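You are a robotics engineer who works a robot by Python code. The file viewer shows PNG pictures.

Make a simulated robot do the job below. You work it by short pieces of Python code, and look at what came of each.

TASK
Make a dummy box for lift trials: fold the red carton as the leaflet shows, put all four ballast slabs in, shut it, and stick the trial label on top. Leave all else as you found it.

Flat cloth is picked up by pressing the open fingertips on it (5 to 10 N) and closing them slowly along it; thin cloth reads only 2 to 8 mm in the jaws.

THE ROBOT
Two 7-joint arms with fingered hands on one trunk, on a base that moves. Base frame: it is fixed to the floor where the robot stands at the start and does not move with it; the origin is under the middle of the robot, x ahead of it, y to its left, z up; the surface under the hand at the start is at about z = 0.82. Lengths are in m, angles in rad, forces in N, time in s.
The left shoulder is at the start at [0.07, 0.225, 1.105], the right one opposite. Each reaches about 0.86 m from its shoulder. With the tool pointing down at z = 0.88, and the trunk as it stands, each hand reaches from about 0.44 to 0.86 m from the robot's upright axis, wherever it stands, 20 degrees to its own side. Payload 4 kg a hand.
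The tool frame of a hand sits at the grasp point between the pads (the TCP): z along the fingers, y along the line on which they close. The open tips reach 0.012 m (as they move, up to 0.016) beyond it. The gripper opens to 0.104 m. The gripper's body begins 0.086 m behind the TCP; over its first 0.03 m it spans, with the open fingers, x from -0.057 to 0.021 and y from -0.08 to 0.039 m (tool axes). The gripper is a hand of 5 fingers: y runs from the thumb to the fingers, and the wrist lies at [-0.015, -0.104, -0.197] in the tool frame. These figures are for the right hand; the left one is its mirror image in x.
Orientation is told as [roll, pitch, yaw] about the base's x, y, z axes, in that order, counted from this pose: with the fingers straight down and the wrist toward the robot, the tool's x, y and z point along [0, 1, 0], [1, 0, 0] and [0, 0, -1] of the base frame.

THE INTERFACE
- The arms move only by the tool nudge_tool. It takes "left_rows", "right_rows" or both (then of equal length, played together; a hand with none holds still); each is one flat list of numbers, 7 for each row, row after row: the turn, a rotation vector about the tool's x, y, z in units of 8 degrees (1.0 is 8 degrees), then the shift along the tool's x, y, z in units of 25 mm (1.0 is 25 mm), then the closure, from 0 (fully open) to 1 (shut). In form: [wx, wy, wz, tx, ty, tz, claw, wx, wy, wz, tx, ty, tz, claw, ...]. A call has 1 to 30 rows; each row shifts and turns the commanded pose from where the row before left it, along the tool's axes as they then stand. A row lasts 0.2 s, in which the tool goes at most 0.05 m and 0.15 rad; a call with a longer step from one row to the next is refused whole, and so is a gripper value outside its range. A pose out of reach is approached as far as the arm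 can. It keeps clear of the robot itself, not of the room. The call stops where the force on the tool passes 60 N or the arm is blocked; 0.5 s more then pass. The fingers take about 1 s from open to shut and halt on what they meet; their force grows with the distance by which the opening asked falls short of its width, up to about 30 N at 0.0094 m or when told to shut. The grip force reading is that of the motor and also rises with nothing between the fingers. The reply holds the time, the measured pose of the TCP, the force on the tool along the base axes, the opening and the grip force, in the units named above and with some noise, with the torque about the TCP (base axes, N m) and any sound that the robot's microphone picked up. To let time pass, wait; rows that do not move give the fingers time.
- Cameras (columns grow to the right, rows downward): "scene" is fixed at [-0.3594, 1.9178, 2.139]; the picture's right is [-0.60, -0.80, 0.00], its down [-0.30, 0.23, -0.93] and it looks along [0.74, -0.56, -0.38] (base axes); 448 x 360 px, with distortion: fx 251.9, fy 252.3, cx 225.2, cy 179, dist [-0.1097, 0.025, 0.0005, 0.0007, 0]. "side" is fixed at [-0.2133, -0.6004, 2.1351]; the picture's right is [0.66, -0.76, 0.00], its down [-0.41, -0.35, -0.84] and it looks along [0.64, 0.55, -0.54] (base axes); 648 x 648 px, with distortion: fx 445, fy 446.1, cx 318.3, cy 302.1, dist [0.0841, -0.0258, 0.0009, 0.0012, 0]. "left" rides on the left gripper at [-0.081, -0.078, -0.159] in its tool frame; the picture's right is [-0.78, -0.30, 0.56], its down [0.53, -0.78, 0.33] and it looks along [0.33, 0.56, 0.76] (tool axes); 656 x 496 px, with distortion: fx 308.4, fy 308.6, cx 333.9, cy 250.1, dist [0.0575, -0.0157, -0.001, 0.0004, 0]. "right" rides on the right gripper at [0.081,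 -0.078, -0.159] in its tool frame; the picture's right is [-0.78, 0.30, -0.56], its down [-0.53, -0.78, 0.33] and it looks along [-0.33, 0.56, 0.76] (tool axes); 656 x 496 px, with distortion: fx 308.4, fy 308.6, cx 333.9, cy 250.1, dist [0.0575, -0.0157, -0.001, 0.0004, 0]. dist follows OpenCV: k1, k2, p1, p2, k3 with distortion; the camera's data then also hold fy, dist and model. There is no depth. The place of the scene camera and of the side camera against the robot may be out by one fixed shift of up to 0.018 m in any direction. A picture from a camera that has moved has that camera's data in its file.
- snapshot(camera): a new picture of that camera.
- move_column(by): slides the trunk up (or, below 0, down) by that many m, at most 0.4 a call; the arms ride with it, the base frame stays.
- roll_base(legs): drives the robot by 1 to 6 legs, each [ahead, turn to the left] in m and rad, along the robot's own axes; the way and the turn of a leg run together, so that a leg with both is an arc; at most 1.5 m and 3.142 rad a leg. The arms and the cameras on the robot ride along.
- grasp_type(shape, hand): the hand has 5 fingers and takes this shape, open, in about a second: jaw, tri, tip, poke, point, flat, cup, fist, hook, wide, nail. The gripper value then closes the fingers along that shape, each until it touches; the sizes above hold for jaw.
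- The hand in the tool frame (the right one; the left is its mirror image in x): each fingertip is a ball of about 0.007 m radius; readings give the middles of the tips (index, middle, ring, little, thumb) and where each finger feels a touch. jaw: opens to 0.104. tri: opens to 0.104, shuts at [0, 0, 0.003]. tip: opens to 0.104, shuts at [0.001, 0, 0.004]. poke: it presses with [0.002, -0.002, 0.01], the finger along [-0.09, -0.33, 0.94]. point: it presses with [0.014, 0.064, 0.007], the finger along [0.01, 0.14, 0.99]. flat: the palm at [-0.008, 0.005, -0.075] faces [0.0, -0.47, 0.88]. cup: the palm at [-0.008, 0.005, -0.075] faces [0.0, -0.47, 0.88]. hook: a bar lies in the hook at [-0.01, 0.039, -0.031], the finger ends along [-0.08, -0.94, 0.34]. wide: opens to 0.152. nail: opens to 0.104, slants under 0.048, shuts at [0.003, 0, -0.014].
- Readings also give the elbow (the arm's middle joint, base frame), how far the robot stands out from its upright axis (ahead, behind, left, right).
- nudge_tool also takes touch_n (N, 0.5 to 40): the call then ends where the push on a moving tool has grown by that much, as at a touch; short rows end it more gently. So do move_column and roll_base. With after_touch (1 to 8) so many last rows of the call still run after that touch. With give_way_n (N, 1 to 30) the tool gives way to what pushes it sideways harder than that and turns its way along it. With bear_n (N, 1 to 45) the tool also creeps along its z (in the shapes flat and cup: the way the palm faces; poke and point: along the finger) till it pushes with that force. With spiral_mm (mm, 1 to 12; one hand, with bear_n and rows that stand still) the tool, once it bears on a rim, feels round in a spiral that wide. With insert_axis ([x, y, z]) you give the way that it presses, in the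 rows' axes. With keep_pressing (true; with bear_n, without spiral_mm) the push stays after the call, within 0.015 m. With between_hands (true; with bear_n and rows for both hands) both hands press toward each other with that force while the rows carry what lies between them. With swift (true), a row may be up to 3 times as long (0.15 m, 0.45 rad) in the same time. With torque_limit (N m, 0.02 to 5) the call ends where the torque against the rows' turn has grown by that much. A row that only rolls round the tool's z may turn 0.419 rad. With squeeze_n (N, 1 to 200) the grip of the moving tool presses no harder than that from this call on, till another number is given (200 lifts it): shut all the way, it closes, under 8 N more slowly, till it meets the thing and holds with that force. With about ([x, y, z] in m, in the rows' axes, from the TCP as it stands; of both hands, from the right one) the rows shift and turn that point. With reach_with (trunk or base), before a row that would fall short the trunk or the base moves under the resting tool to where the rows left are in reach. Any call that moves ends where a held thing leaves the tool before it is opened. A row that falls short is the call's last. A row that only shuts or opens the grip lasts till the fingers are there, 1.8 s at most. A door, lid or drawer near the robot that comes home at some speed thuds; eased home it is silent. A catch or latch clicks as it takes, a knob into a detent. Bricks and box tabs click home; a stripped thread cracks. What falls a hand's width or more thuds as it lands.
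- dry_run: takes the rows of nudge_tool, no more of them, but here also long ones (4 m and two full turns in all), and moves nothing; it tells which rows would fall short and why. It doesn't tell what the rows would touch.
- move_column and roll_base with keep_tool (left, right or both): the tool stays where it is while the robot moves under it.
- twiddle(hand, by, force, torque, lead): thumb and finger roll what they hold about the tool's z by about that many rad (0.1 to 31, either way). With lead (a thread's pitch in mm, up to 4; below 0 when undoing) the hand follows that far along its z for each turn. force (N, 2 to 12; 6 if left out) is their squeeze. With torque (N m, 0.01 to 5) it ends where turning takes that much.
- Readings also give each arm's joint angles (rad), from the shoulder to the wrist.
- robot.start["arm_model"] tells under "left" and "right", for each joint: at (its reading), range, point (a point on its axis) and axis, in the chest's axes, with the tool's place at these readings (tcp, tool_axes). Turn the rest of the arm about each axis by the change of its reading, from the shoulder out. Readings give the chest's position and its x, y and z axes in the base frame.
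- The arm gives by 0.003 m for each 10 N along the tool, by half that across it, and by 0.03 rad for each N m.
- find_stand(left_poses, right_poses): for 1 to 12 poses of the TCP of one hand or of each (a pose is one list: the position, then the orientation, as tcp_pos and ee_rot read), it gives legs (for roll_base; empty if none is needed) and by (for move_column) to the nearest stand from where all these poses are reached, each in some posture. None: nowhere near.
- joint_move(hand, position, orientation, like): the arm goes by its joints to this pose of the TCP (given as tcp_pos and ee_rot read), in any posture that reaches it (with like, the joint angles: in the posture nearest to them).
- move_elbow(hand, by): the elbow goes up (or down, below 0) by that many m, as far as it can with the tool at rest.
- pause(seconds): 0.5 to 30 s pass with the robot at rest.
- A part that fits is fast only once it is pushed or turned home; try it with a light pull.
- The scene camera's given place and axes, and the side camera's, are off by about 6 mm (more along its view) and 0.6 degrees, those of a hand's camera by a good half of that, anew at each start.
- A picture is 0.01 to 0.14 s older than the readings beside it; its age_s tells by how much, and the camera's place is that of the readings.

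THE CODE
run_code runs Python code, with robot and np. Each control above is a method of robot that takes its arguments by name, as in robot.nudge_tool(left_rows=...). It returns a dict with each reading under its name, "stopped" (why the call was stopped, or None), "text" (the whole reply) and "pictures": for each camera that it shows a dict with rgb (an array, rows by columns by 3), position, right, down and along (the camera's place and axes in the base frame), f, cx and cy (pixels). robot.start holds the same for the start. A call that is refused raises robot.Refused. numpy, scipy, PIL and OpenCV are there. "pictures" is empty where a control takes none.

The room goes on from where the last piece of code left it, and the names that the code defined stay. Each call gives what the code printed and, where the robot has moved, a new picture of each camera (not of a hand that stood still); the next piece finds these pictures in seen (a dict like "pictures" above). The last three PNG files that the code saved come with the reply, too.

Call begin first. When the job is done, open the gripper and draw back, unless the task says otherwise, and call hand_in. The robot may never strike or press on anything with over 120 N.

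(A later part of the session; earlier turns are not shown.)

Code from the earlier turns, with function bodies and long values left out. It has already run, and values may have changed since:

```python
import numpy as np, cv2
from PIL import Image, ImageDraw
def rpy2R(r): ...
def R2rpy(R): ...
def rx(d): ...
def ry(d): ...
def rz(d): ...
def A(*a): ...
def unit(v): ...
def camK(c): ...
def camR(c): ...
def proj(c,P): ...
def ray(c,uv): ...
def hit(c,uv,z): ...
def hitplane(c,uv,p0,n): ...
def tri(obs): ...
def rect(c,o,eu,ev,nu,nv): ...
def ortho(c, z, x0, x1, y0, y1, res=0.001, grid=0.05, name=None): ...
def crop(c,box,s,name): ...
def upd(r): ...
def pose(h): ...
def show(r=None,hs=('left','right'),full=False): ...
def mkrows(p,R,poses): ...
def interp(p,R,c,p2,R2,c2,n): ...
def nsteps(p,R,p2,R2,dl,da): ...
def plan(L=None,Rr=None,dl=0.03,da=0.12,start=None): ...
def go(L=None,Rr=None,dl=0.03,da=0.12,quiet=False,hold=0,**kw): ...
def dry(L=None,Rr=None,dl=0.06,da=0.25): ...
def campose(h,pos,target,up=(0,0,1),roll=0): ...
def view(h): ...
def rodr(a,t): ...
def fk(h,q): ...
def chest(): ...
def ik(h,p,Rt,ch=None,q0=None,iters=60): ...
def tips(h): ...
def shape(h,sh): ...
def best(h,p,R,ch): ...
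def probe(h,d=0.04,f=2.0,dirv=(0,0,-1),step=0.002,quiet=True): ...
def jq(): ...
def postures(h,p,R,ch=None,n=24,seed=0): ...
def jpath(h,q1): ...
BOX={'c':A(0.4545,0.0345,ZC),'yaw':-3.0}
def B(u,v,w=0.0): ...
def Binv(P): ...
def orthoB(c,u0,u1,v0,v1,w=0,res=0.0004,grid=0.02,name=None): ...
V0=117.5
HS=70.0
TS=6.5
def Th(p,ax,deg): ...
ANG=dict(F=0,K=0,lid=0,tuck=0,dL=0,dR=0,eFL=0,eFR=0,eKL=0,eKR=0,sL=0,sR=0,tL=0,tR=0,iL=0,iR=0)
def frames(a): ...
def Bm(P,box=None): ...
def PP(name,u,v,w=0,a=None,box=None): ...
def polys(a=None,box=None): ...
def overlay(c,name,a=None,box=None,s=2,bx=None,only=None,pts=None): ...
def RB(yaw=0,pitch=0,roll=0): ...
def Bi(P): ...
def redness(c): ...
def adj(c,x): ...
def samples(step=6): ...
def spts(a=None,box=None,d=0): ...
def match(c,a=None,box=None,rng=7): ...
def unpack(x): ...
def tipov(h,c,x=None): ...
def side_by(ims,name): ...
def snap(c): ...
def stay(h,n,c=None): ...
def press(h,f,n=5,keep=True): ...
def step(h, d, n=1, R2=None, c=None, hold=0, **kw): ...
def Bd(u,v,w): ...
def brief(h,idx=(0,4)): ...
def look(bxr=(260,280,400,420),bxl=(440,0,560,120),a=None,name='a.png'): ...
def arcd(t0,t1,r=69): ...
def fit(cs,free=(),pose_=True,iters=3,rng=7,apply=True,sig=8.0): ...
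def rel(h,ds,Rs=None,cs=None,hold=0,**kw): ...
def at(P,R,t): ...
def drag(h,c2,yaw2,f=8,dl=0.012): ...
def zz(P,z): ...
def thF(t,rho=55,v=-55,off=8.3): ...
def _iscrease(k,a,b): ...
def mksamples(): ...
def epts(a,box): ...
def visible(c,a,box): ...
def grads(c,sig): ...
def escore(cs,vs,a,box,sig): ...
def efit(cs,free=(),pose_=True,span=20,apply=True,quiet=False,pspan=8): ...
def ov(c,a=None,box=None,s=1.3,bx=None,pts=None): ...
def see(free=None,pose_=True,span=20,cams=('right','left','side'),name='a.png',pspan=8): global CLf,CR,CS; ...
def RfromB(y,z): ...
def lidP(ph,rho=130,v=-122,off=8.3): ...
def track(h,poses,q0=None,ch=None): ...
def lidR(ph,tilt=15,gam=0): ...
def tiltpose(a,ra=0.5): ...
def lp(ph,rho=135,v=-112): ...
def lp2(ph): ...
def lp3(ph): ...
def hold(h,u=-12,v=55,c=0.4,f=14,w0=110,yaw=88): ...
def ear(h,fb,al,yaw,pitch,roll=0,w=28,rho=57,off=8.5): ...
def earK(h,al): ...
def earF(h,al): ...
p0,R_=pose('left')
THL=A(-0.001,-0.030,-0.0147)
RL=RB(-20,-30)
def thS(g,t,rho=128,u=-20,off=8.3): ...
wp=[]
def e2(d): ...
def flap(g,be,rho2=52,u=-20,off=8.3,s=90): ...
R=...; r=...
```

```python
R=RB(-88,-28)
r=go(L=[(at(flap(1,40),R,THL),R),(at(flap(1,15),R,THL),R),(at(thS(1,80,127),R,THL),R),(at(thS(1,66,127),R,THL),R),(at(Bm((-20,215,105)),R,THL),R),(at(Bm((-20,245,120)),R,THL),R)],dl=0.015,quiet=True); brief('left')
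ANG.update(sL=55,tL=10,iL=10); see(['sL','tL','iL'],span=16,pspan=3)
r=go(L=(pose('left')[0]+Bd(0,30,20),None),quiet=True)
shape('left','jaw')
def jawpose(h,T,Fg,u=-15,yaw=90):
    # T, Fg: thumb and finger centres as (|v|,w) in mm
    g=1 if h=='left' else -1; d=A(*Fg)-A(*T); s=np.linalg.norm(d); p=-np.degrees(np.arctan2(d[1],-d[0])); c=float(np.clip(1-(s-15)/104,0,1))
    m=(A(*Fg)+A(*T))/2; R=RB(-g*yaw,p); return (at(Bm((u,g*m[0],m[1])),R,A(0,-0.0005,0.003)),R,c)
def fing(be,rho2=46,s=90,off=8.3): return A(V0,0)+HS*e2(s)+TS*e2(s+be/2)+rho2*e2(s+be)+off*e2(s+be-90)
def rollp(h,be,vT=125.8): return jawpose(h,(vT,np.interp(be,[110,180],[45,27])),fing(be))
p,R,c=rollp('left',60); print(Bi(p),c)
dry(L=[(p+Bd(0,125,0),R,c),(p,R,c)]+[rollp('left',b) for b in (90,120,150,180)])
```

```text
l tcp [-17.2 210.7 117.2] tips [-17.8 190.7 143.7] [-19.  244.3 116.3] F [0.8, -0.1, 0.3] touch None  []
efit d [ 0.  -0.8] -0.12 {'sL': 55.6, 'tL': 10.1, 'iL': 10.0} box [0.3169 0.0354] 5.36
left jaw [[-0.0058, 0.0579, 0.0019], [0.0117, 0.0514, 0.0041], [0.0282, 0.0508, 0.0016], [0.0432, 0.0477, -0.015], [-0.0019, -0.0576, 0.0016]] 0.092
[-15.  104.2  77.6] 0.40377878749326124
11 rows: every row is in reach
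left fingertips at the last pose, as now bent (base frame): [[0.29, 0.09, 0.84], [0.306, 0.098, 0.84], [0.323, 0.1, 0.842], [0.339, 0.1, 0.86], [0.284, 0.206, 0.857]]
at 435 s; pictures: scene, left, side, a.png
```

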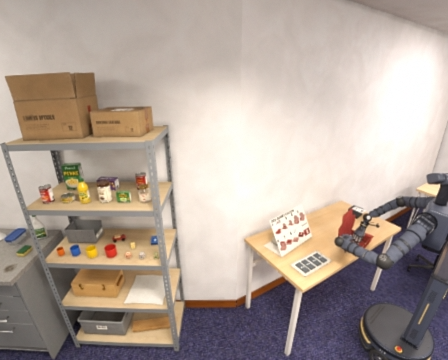

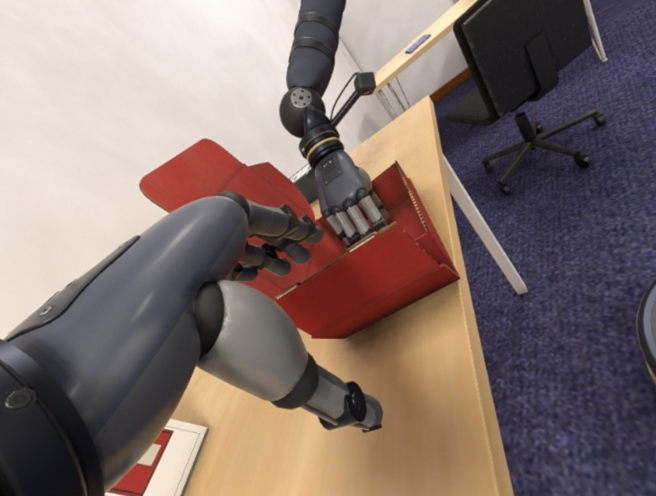

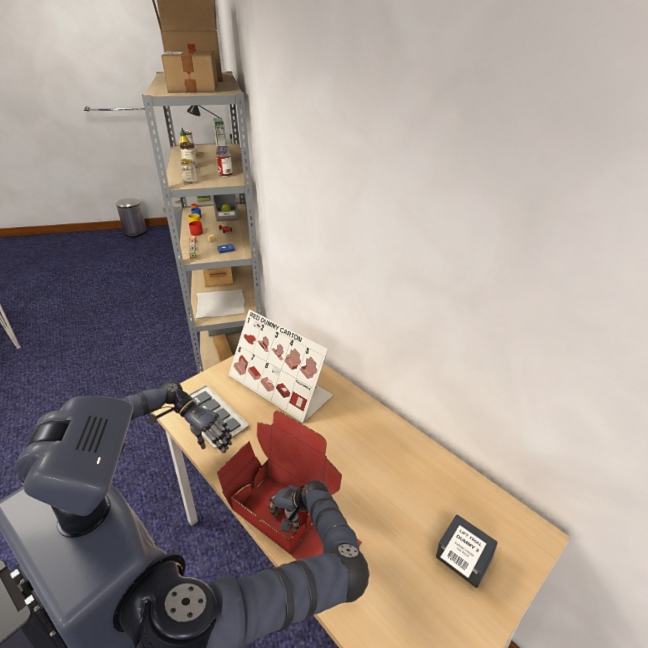

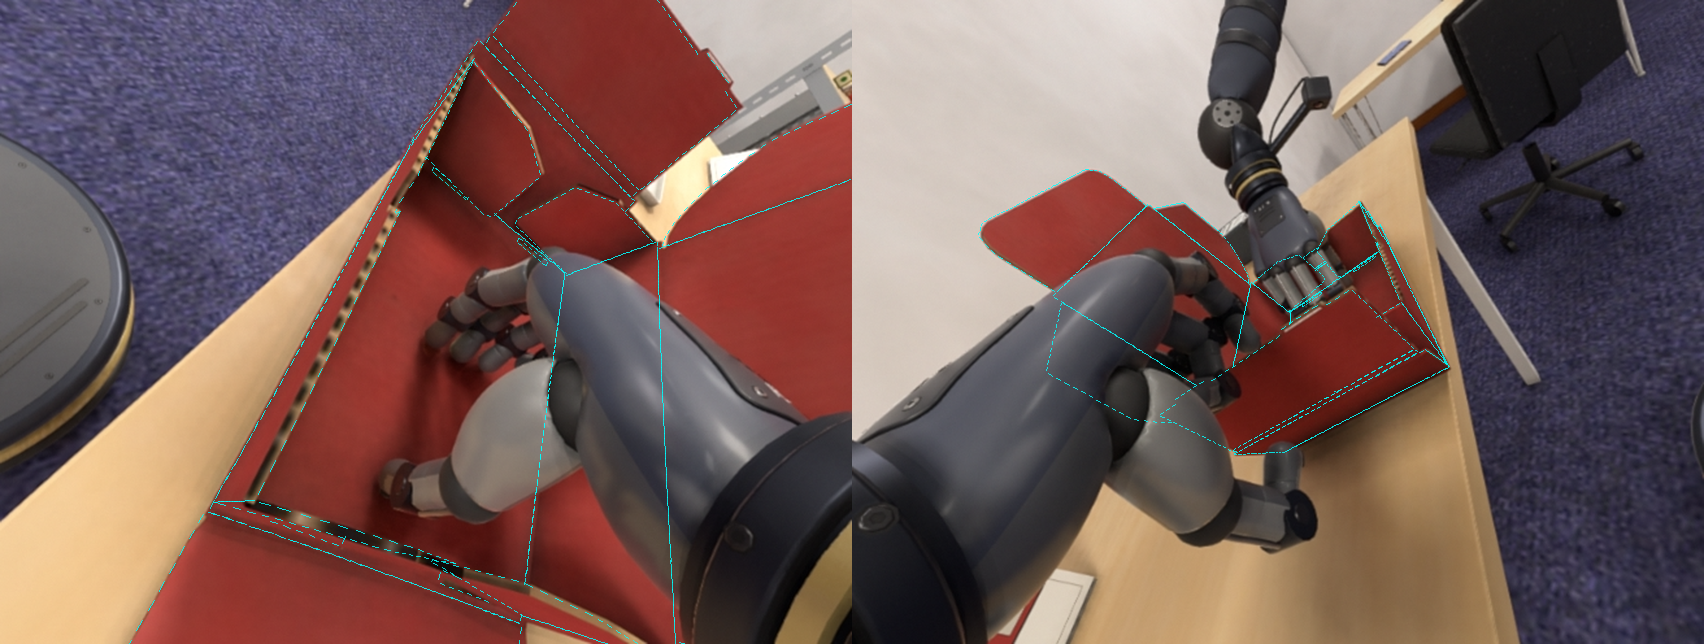

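```python
import inspect
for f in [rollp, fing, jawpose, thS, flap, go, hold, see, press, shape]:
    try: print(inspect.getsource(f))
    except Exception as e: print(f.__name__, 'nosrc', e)
print(BOX, ANG)
print(pose('left'), pose('right'))
```

```text
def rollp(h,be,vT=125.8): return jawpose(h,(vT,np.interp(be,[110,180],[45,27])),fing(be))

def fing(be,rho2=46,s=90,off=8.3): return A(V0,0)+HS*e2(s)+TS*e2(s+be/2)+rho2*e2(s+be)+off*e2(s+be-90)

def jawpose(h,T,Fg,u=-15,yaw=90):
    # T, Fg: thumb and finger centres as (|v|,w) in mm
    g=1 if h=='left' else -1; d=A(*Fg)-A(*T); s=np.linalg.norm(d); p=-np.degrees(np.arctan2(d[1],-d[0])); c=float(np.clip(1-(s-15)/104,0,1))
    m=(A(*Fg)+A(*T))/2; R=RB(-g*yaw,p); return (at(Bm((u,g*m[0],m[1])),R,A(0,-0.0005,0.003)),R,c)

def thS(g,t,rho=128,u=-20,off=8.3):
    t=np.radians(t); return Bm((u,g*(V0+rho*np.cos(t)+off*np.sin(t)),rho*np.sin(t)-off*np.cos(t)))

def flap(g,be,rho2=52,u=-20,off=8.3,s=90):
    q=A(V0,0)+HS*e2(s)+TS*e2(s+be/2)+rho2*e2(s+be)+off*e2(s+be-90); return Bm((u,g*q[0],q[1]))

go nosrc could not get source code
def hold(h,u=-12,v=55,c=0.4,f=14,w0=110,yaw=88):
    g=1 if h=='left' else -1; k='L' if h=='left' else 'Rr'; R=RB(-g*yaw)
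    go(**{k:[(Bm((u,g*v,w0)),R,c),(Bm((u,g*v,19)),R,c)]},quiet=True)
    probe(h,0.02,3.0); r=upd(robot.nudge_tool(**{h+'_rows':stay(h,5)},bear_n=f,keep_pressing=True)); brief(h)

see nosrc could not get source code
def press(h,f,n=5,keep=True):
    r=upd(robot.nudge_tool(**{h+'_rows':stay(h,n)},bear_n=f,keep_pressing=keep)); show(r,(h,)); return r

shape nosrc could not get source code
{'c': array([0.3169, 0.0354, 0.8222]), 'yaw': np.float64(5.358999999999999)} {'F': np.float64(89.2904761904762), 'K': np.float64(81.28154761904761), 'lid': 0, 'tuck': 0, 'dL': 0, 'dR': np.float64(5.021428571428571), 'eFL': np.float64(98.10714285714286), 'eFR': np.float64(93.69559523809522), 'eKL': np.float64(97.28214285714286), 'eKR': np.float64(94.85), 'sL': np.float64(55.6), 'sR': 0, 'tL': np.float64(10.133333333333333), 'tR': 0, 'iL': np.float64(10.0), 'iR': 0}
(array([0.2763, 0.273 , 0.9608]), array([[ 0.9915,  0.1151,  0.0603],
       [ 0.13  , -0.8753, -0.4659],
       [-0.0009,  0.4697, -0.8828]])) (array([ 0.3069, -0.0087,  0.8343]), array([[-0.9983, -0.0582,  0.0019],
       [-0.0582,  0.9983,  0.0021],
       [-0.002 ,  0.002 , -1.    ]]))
at 435 s; pictures: none, as the robot has not moved
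```

```python
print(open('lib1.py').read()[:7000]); print('####'); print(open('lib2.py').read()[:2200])
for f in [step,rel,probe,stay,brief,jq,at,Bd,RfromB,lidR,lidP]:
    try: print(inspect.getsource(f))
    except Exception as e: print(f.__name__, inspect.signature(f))
see()
Image.fromarray(CS['rgb']).save('b.png')
```

```text
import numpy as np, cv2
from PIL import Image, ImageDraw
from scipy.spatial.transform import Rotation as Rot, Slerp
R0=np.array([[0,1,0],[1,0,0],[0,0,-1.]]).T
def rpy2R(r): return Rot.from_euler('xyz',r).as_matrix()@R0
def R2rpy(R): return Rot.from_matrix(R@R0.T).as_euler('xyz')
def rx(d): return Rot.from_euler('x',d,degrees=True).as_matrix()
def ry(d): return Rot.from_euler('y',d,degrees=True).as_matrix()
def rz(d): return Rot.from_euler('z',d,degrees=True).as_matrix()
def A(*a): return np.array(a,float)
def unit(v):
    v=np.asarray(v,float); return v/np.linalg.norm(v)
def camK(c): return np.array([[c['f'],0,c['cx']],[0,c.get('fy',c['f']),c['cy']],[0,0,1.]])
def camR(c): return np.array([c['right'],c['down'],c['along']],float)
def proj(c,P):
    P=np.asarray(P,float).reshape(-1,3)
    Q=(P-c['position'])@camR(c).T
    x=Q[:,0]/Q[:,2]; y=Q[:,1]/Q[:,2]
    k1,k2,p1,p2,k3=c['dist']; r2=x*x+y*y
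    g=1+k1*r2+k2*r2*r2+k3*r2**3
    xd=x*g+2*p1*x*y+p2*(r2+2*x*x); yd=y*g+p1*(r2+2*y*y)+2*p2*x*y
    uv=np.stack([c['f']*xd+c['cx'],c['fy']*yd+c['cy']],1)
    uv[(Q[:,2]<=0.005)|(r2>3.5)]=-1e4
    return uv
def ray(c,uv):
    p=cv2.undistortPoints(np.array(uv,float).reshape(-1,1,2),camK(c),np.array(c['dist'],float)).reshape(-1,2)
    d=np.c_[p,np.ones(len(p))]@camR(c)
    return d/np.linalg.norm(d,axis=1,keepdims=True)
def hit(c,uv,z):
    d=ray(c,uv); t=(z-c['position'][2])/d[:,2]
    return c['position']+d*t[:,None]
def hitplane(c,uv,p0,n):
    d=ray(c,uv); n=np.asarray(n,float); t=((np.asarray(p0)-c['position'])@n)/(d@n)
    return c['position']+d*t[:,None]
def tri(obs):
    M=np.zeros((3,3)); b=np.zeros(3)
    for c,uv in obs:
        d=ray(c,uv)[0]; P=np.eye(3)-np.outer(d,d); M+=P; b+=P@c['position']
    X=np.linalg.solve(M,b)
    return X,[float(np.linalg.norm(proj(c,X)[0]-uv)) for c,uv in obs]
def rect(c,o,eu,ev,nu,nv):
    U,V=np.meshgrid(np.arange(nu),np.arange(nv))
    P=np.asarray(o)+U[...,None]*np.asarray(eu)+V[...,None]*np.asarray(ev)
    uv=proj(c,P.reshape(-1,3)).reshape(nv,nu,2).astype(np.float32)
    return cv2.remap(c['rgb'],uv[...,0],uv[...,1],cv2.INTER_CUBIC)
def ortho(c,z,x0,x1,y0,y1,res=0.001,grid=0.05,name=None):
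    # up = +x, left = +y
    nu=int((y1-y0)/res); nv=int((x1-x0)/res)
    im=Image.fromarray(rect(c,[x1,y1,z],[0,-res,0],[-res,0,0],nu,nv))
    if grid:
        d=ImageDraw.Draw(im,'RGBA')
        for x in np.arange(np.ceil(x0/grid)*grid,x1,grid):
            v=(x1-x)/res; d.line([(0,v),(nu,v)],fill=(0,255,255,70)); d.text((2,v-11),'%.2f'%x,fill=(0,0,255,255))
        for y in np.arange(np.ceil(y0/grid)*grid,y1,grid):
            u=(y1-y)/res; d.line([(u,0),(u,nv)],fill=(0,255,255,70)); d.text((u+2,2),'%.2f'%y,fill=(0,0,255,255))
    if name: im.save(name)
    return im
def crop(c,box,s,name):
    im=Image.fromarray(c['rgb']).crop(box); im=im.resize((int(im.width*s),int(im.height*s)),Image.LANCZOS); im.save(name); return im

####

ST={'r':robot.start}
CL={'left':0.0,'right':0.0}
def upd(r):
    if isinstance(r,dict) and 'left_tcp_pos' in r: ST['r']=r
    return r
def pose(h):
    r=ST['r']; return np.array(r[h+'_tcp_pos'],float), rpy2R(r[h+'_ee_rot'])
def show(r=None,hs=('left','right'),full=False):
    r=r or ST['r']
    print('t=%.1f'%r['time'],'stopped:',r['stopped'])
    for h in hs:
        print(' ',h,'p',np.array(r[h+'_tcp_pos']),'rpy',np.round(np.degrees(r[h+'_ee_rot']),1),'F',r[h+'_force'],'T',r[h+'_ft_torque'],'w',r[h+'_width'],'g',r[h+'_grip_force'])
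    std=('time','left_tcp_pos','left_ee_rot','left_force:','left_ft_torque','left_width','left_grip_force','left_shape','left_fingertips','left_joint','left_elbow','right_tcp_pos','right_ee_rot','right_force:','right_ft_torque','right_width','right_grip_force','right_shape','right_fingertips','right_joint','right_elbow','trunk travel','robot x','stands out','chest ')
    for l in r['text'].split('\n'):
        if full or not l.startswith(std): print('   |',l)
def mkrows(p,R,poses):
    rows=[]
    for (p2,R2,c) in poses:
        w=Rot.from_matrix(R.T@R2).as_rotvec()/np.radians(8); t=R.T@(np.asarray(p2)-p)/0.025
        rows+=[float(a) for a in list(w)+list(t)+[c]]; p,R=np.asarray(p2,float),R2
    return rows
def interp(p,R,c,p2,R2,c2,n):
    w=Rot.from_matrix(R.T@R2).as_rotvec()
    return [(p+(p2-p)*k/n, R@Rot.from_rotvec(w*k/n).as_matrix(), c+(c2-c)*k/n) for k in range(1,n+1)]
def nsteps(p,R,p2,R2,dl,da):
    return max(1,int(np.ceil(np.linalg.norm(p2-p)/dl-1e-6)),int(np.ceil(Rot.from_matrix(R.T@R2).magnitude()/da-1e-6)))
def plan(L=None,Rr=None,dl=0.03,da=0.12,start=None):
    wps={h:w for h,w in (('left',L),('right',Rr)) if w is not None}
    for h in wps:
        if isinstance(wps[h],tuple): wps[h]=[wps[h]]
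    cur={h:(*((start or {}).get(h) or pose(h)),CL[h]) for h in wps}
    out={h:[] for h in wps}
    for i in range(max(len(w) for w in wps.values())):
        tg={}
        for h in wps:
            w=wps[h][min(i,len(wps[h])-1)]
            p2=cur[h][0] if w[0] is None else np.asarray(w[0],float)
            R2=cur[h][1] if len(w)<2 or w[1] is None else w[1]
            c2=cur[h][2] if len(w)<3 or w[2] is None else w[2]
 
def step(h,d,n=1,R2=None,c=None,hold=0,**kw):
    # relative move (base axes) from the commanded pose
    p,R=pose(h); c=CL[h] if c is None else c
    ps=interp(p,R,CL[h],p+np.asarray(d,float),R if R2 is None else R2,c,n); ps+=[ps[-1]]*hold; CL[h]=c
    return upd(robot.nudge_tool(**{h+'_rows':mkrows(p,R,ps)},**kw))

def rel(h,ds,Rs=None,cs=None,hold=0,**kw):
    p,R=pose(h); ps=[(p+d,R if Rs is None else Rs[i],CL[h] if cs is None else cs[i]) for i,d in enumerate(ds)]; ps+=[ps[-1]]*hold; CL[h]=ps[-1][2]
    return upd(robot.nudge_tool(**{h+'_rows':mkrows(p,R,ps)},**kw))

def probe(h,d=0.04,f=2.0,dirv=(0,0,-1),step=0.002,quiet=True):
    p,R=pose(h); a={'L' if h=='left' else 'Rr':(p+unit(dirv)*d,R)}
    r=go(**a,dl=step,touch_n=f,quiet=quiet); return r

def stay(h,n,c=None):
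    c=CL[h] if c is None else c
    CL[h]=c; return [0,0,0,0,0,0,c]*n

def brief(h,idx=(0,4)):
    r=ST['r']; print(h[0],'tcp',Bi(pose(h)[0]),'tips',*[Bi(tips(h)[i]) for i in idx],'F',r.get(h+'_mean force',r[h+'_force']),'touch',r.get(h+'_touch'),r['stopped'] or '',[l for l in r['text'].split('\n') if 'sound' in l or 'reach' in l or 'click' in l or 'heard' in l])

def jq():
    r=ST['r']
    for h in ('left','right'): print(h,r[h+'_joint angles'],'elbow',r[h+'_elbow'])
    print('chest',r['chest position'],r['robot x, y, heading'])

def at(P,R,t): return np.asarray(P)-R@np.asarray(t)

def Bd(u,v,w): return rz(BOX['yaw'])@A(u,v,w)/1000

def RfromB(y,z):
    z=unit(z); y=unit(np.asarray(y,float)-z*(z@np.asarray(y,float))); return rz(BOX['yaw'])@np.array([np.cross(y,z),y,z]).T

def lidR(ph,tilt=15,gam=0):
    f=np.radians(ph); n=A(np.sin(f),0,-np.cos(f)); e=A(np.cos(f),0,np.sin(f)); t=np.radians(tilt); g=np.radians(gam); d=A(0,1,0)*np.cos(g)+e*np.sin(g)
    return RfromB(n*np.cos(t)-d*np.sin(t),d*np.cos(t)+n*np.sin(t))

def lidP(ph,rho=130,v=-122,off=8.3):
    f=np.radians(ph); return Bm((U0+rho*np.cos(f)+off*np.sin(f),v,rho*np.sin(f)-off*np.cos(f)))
at 435 s; pictures: a.png, b.png
```

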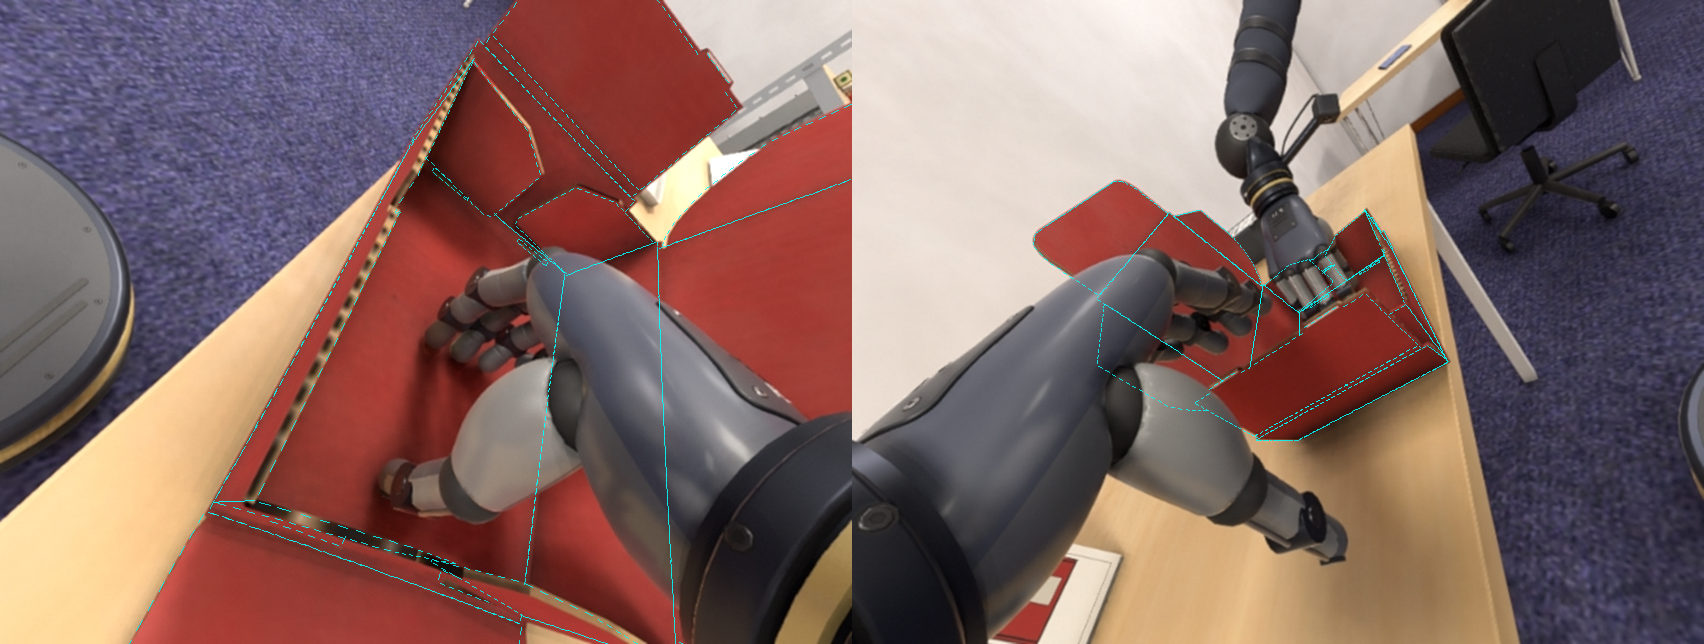

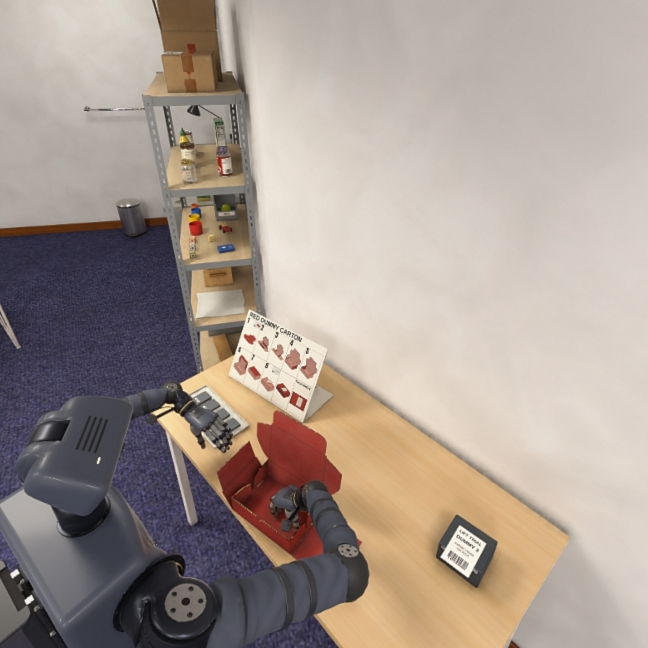

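```python
for be in (60,75,90,105,120,135,150,165,180):
    p_,R_,c_=rollp('left',be); print(be,Bi(p_),np.round(fing(be),1),round(c_,2))
p,R,c=rollp('left',60)
r=go(L=[(p+Bd(0,125,0),R,c)],quiet=True); brief('left')
r=go(L=[(p+Bd(0,45,0),R,c)],dl=0.01,quiet=True); brief('left'); brief('right')
see()
```

```text
60 [-15.  104.2  77.6] [ 78.6 105.8] 0.4
75 [-15.  100.2  72.6] [71.3 95.1] 0.43
90 [-15.   97.6  66.7] [66.9 82.9] 0.47
105 [-15.   96.5  60.5] [65.8 70.1] 0.52
120 [-15.   97.1  53. ] [67.9 57.4] 0.57
135 [-15.   99.4  45.2] [73.1 45.8] 0.63
150 [-15.  103.   38.4] [81. 36.] 0.71
165 [-15.  107.8  32.7] [91.1 28.6] 0.81
180 [-15.  113.4  28.4] [102.7  24. ] 0.92
l tcp [-13.9 230.3  79. ] tips [-20.6 203.7 106.7] [-13.9 251.   46.1] F [-0.2, -0.2, -0.2] touch None  []
l tcp [-16.9 148.2  77.7] tips [-22.7 121.7 105.3] [-17.2 169.   44.9] F [-0.4, 0.2, 0.4] touch [[-0.0099, 0.0406, 0.0118], None, None, None, None]  []
r tcp [-14.1 -42.9  12.1] tips [-19.1  -7.9   8.9] [-16.4 -81.6   8.8] F [-0.8, -2.3, 18.7] touch [[0.0099, 0.0381, 0.0105], [-0.0073, 0.036, 0.0122], None, None, [0.0045, -0.043, 0.0112]]  []
at 438 s; pictures: scene, left, side, a.png
```

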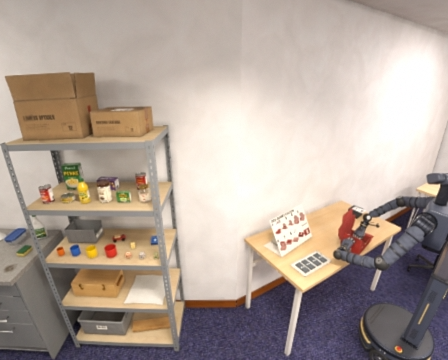

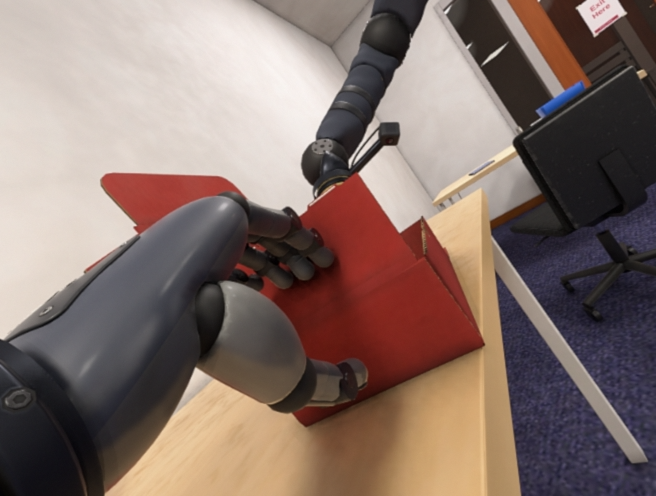

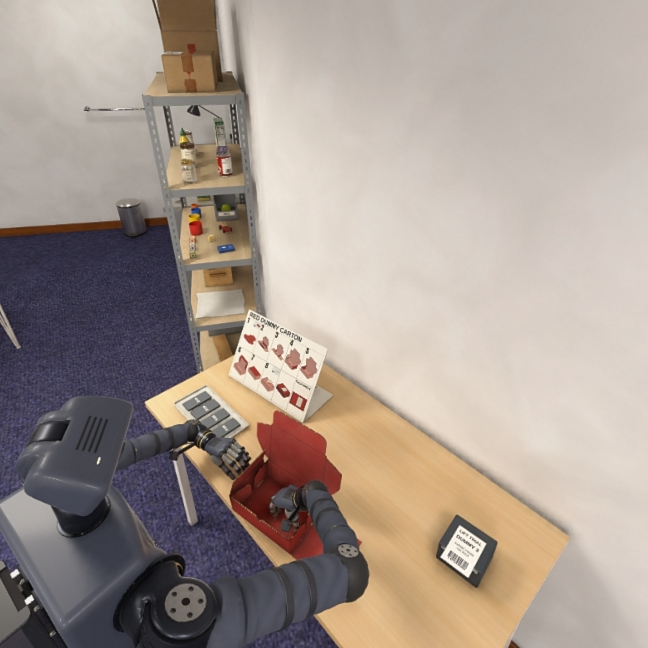

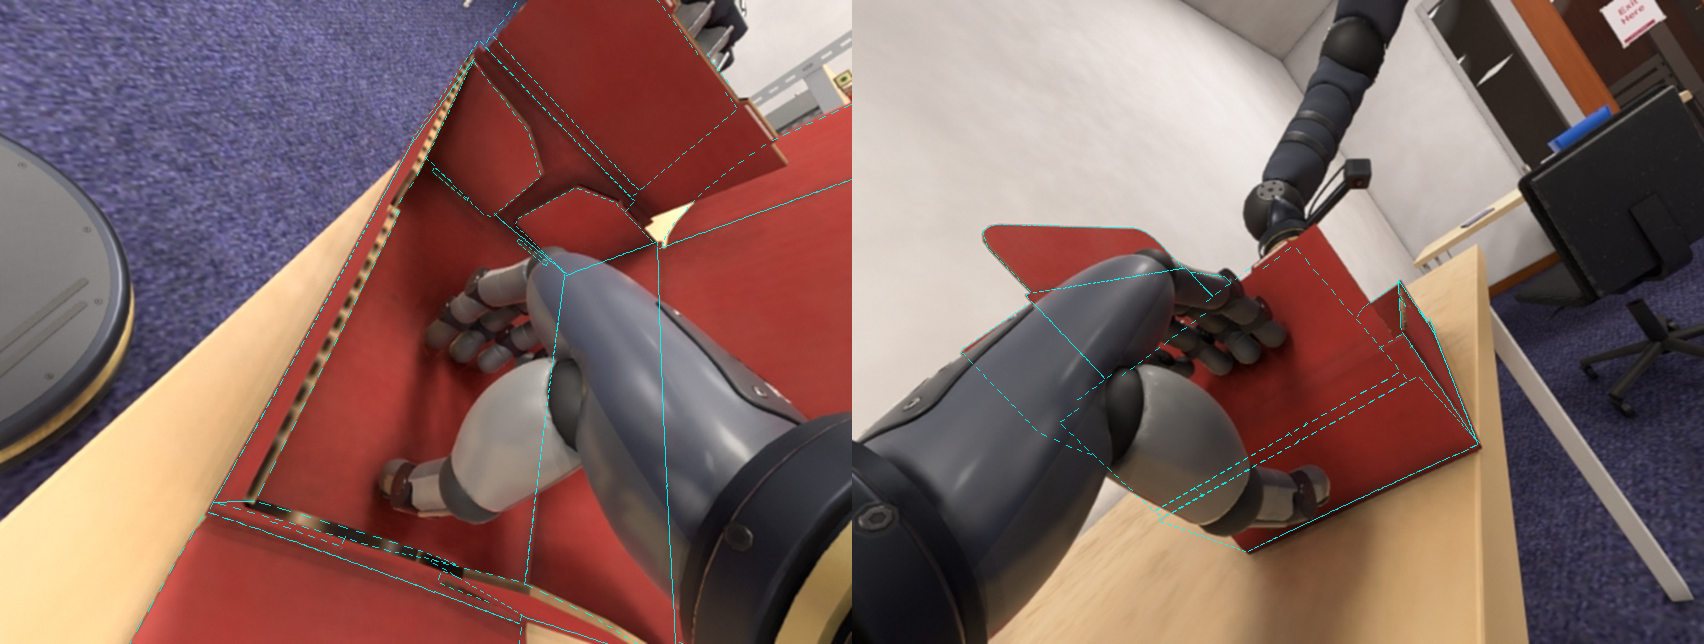

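```python
r=go(L=[(p+Bd(0,15,0),R,c)],dl=0.008,quiet=True); brief('left')
r=go(L=[(p,R,c)],dl=0.006,quiet=True); brief('left')
r=go(L=[rollp('left',b) for b in (70,80,90)],dl=0.006,da=0.06,quiet=True); brief('left'); brief('right')
ANG.update(sL=88,tL=45,iL=45)
see(['sL','tL','iL'],pose_=True,span=15)
```

```text
l tcp [-14.  120.7  77. ] tips [-20.5  94.1 105. ] [-14.3 141.4  44.1] F [0.5, 1.5, 0.4] touch [None, [0.0086, 0.0357, 0.0124], None, None, None]  []
l tcp [-15.6 105.3  76.1] tips [-22.2  78.8 104.2] [-15.9 125.8  43.1] F [0.1, 2.2, 1.5] touch [None, [0.0096, 0.0388, 0.0121], None, None, None]  []
l tcp [-14.9  97.5  68. ] tips [-20.7  68.2  81.7] [-15.1 124.   47.8] F [-0.2, 2.9, 2.0] touch [[-0.0074, 0.0312, 0.0095], [0.01, 0.034, 0.0119], None, None, [0.0002, -0.0284, 0.0071]]  []
r tcp [-14.1 -42.8  12.1] tips [-19.1  -7.8   8.9] [-16.4 -81.5   8.8] F [-1.4, -0.4, 19.4] touch [[0.0107, 0.0384, 0.0107], [-0.0072, 0.0365, 0.0119], None, None, [0.0042, -0.0437, 0.0115]]  []
efit d [-0.6  0.2] 0.26 {'sL': 89.7, 'tL': 43.0, 'iL': 45.0} box [0.3163 0.0355] 5.62
at 442 s; pictures: scene, left, side, a.png
```

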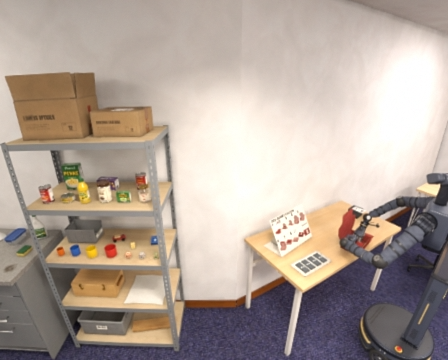

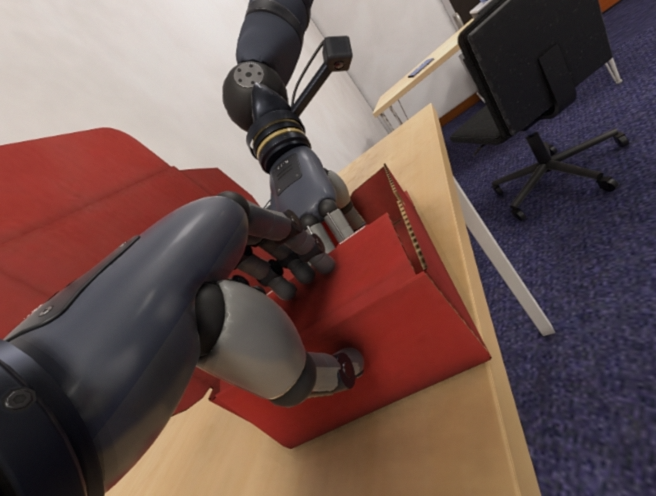

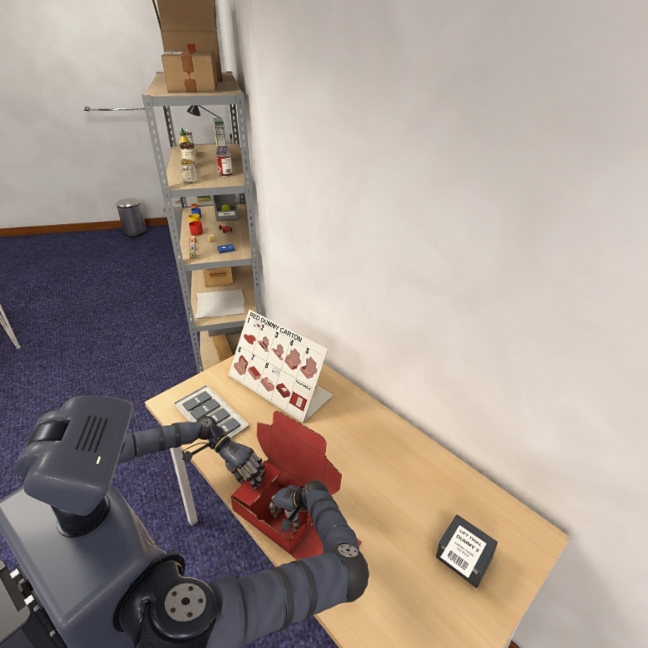

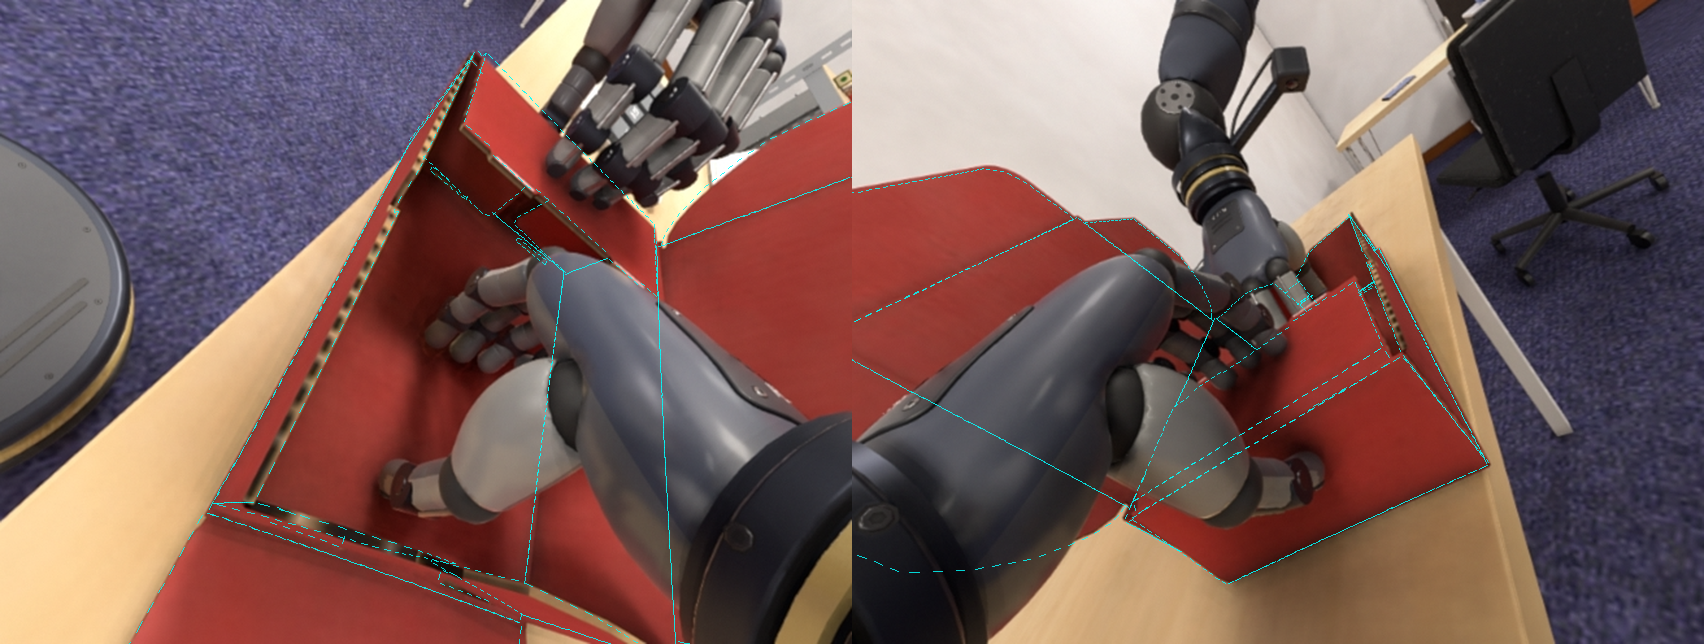

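```python
r=go(L=[rollp('left',b) for b in (100,110,120)],dl=0.006,da=0.06,quiet=True); brief('left')
r=go(L=[rollp('left',b) for b in (130,140)],dl=0.006,da=0.06,quiet=True); brief('left'); brief('right')
ANG.update(sL=90,tL=70,iL=70)
see(['sL','tL','iL','K','F'],pose_=True,span=12)
```

```text
l tcp [-14.   95.6  56. ] tips [-20.9  67.2  59.5] [-13.8 121.1  45.9] F [-0.4, 2.2, 4.4] touch [[-0.0062, 0.0251, 0.0078], [0.0136, 0.0294, 0.0125], None, None, [-0.0001, -0.023, 0.0048]]  []
l tcp [-16.  101.3  41.8] tips [-21.7  76.7  40.8] [-15.9 123.6  37.1] F [-1.0, 1.8, 5.4] touch [[-0.0063, 0.0197, 0.0056], None, None, None, [0.0006, -0.0173, 0.0024]]  []
r tcp [-13.7 -43.   12.1] tips [-18.6  -8.    8.8] [-15.8 -81.5   9.9] F [-0.8, -1.6, 18.6] touch [[0.0098, 0.0377, 0.0107], [-0.0075, 0.0358, 0.0121], None, None, [0.004, -0.0441, 0.0115]]  []
efit d [0.6 0.2] -0.13 {'sL': 90.9, 'tL': 67.5, 'iL': 71.6, 'K': 83.5, 'F': 89.5} box [0.3169 0.0358] 5.49
at 445 s; pictures: scene, left, side, a.png
```

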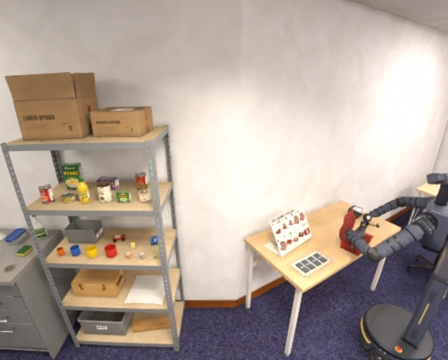

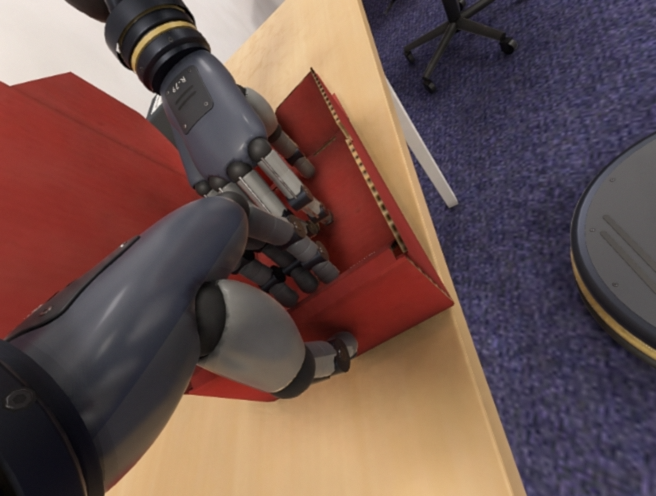

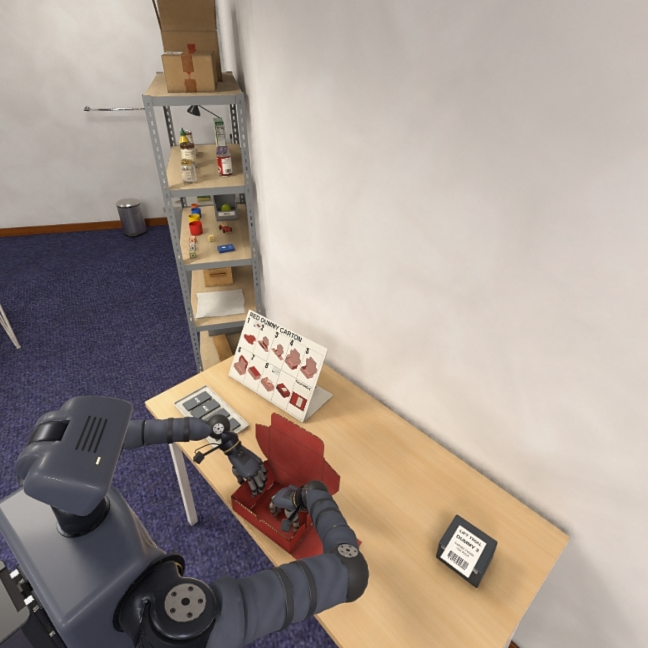

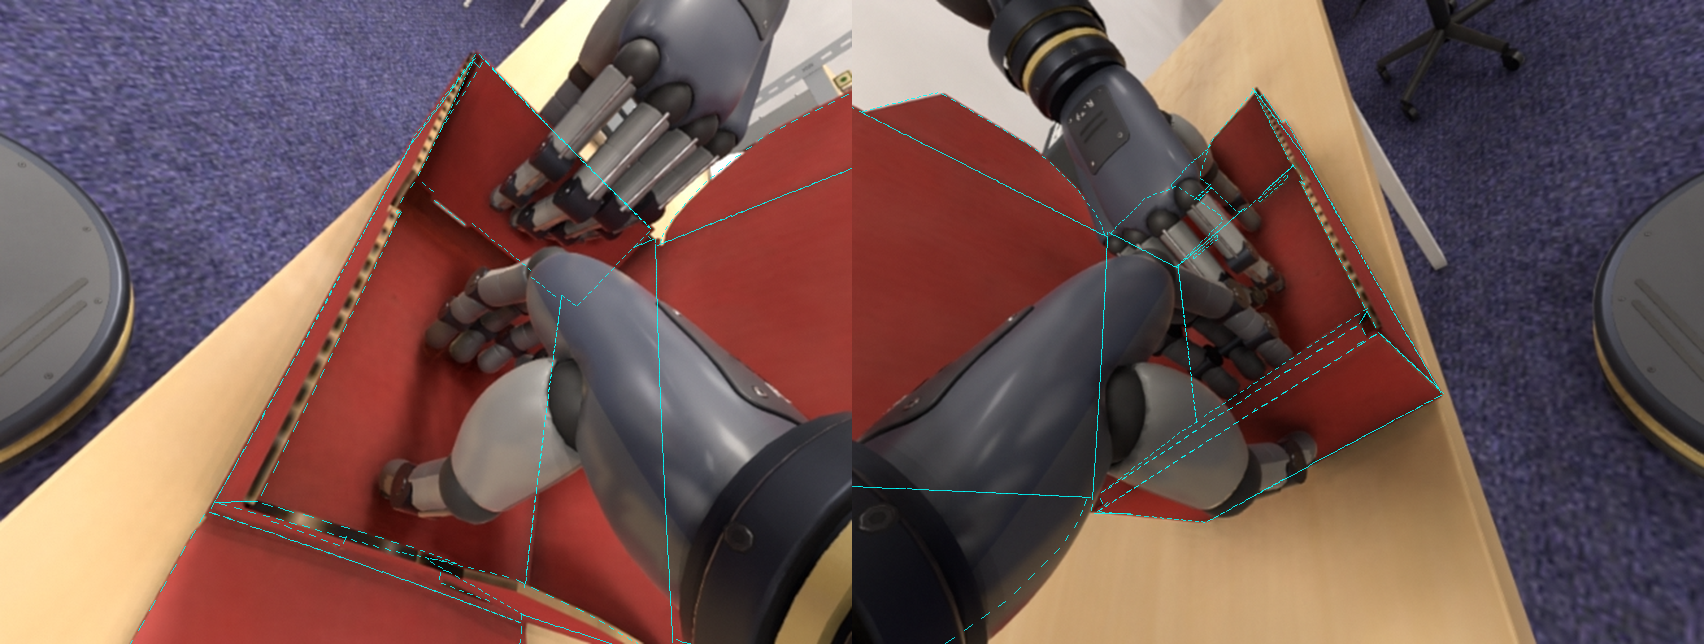

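```python
r=go(L=[rollp('left',b) for b in (150,160)],dl=0.005,da=0.06,quiet=True,squeeze_n=15); brief('left'); print(r['left_width'],r['left_grip_force'])
r=go(L=[rollp('left',b) for b in (170,180)],dl=0.004,da=0.05,quiet=True,hold=2); show(r,('left',)); brief('left')
ANG.update(sL=90,tL=88,iL=88)
see(['sL','tL','iL','K','F'],pose_=True,span=10)
```

```text
l tcp [-16.3 105.5  36.6] tips [-22.1  86.5  32.8] [-16.2 121.   34.5] F [-2.2, 3.0, 7.9] touch [[-0.0062, 0.0153, 0.0054], [0.0106, 0.0151, 0.0052], [0.0265, 0.0133, 0.0019], None, [-0.0005, -0.0103, 0.0022]]  []
0.0276 14.6
t=448.3 stopped: None
  left p [0.2919 0.1414 0.8575] rpy [  0.3   6.8 -84.7] F [-3.0, -4.3, 18.3] T [-0.23, 0.04, -0.03] w 0.0273 g 14.8
   | left_mean force: [-2.85, -3.95, 17.64]
   | left_touch: [[-0.0063, 0.0153, 0.0053], [0.0116, 0.0146, 0.0051], [0.0263, 0.0131, 0.0023], -, [-0.0008, -0.0094, 0.001]]
   | right_mean force: [1.0, 0.05, 16.64]
   | right_still pressing with: 18
   | right_touch: [[0.0096, 0.0382, 0.0117], [-0.0071, 0.0373, 0.0116], -, -, [0.0045, -0.0425, 0.0109]]
   | left joints allow a turn about the tool's z of: [5.76, -0.524]
l tcp [-14.8 107.5  35.3] tips [-20.9  89.6  29.8] [-15.3 121.5  35.7] F [-2.85, -3.95, 17.64] touch [[-0.0063, 0.0153, 0.0053], [0.0116, 0.0146, 0.0051], [0.0263, 0.0131, 0.0023], None, [-0.0008, -0.0094, 0.001]]  []
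efit d [0.1 0.6] 0.05 {'sL': 93.2, 'tL': 97.0, 'iL': 88.2, 'K': 84.1, 'F': 89.6} box [0.317  0.0364] 5.54
at 448 s; pictures: scene, left, side, a.png
```

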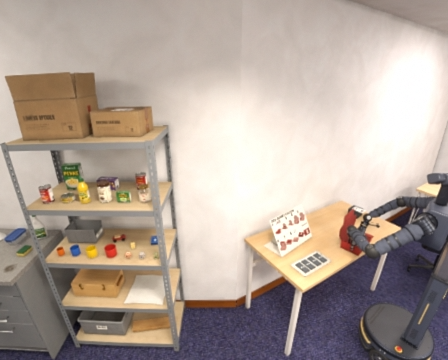

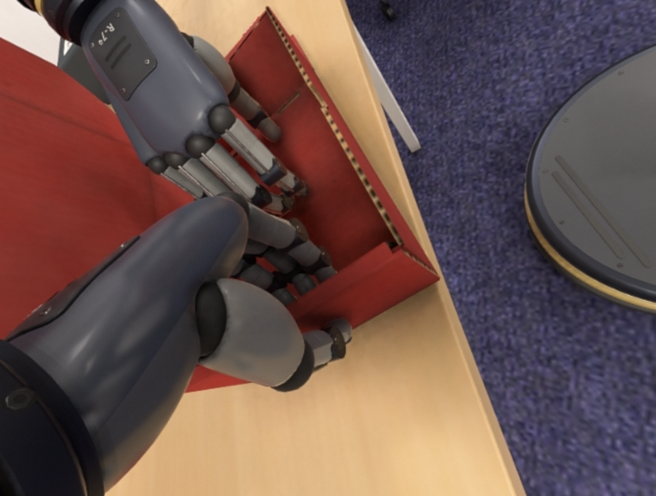

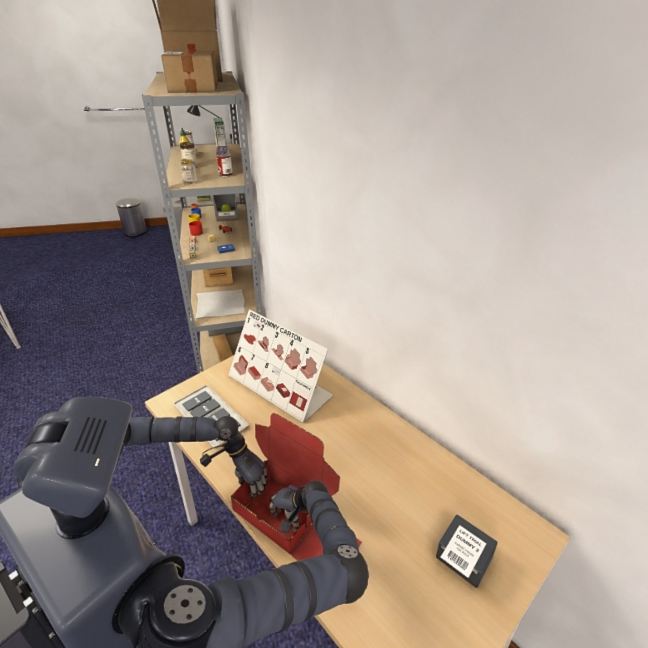

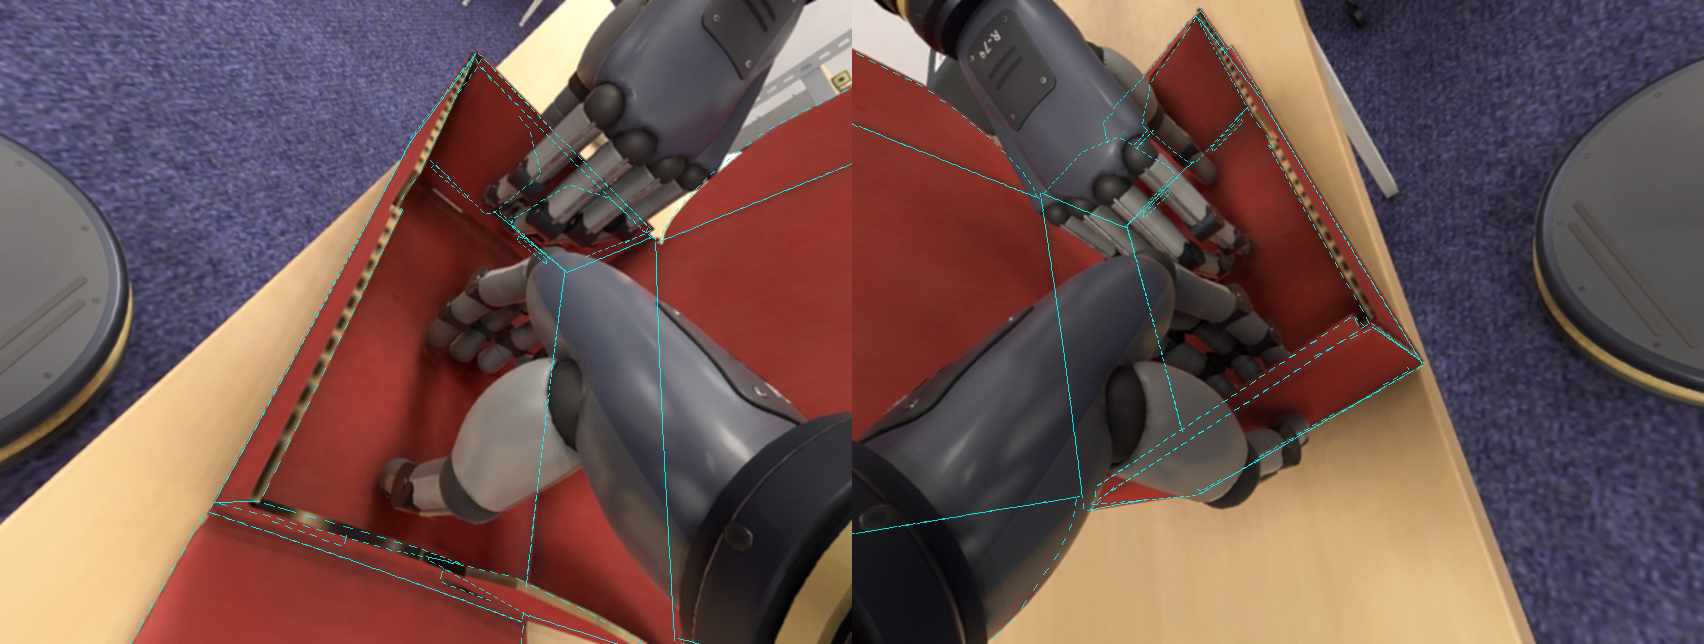

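```python
ANG.update(sL=90,tL=80,iL=80)
a=Image.fromarray(CR['rgb']).crop((290,20,540,230)).resize((1000,840),Image.LANCZOS)
b=Image.fromarray(CLf['rgb']).crop((250,170,460,380)).resize((840,840),Image.LANCZOS)
def gam(im,g=0.6): return Image.fromarray((255*(np.asarray(im)/255.)**g).astype(np.uint8))
side_by([gam(a),gam(b)],'a.png')
print([Bi(t) for t in tips('left')])
```

```text
[array([-21. ,  89. ,  29.8]), array([-4.3, 87.3, 31.6]), array([11.7, 88.8, 34. ]), array([27.4, 85.5, 45.7]), array([-15.4, 120.9,  35.7])]
at 448 s; pictures: a.png
```

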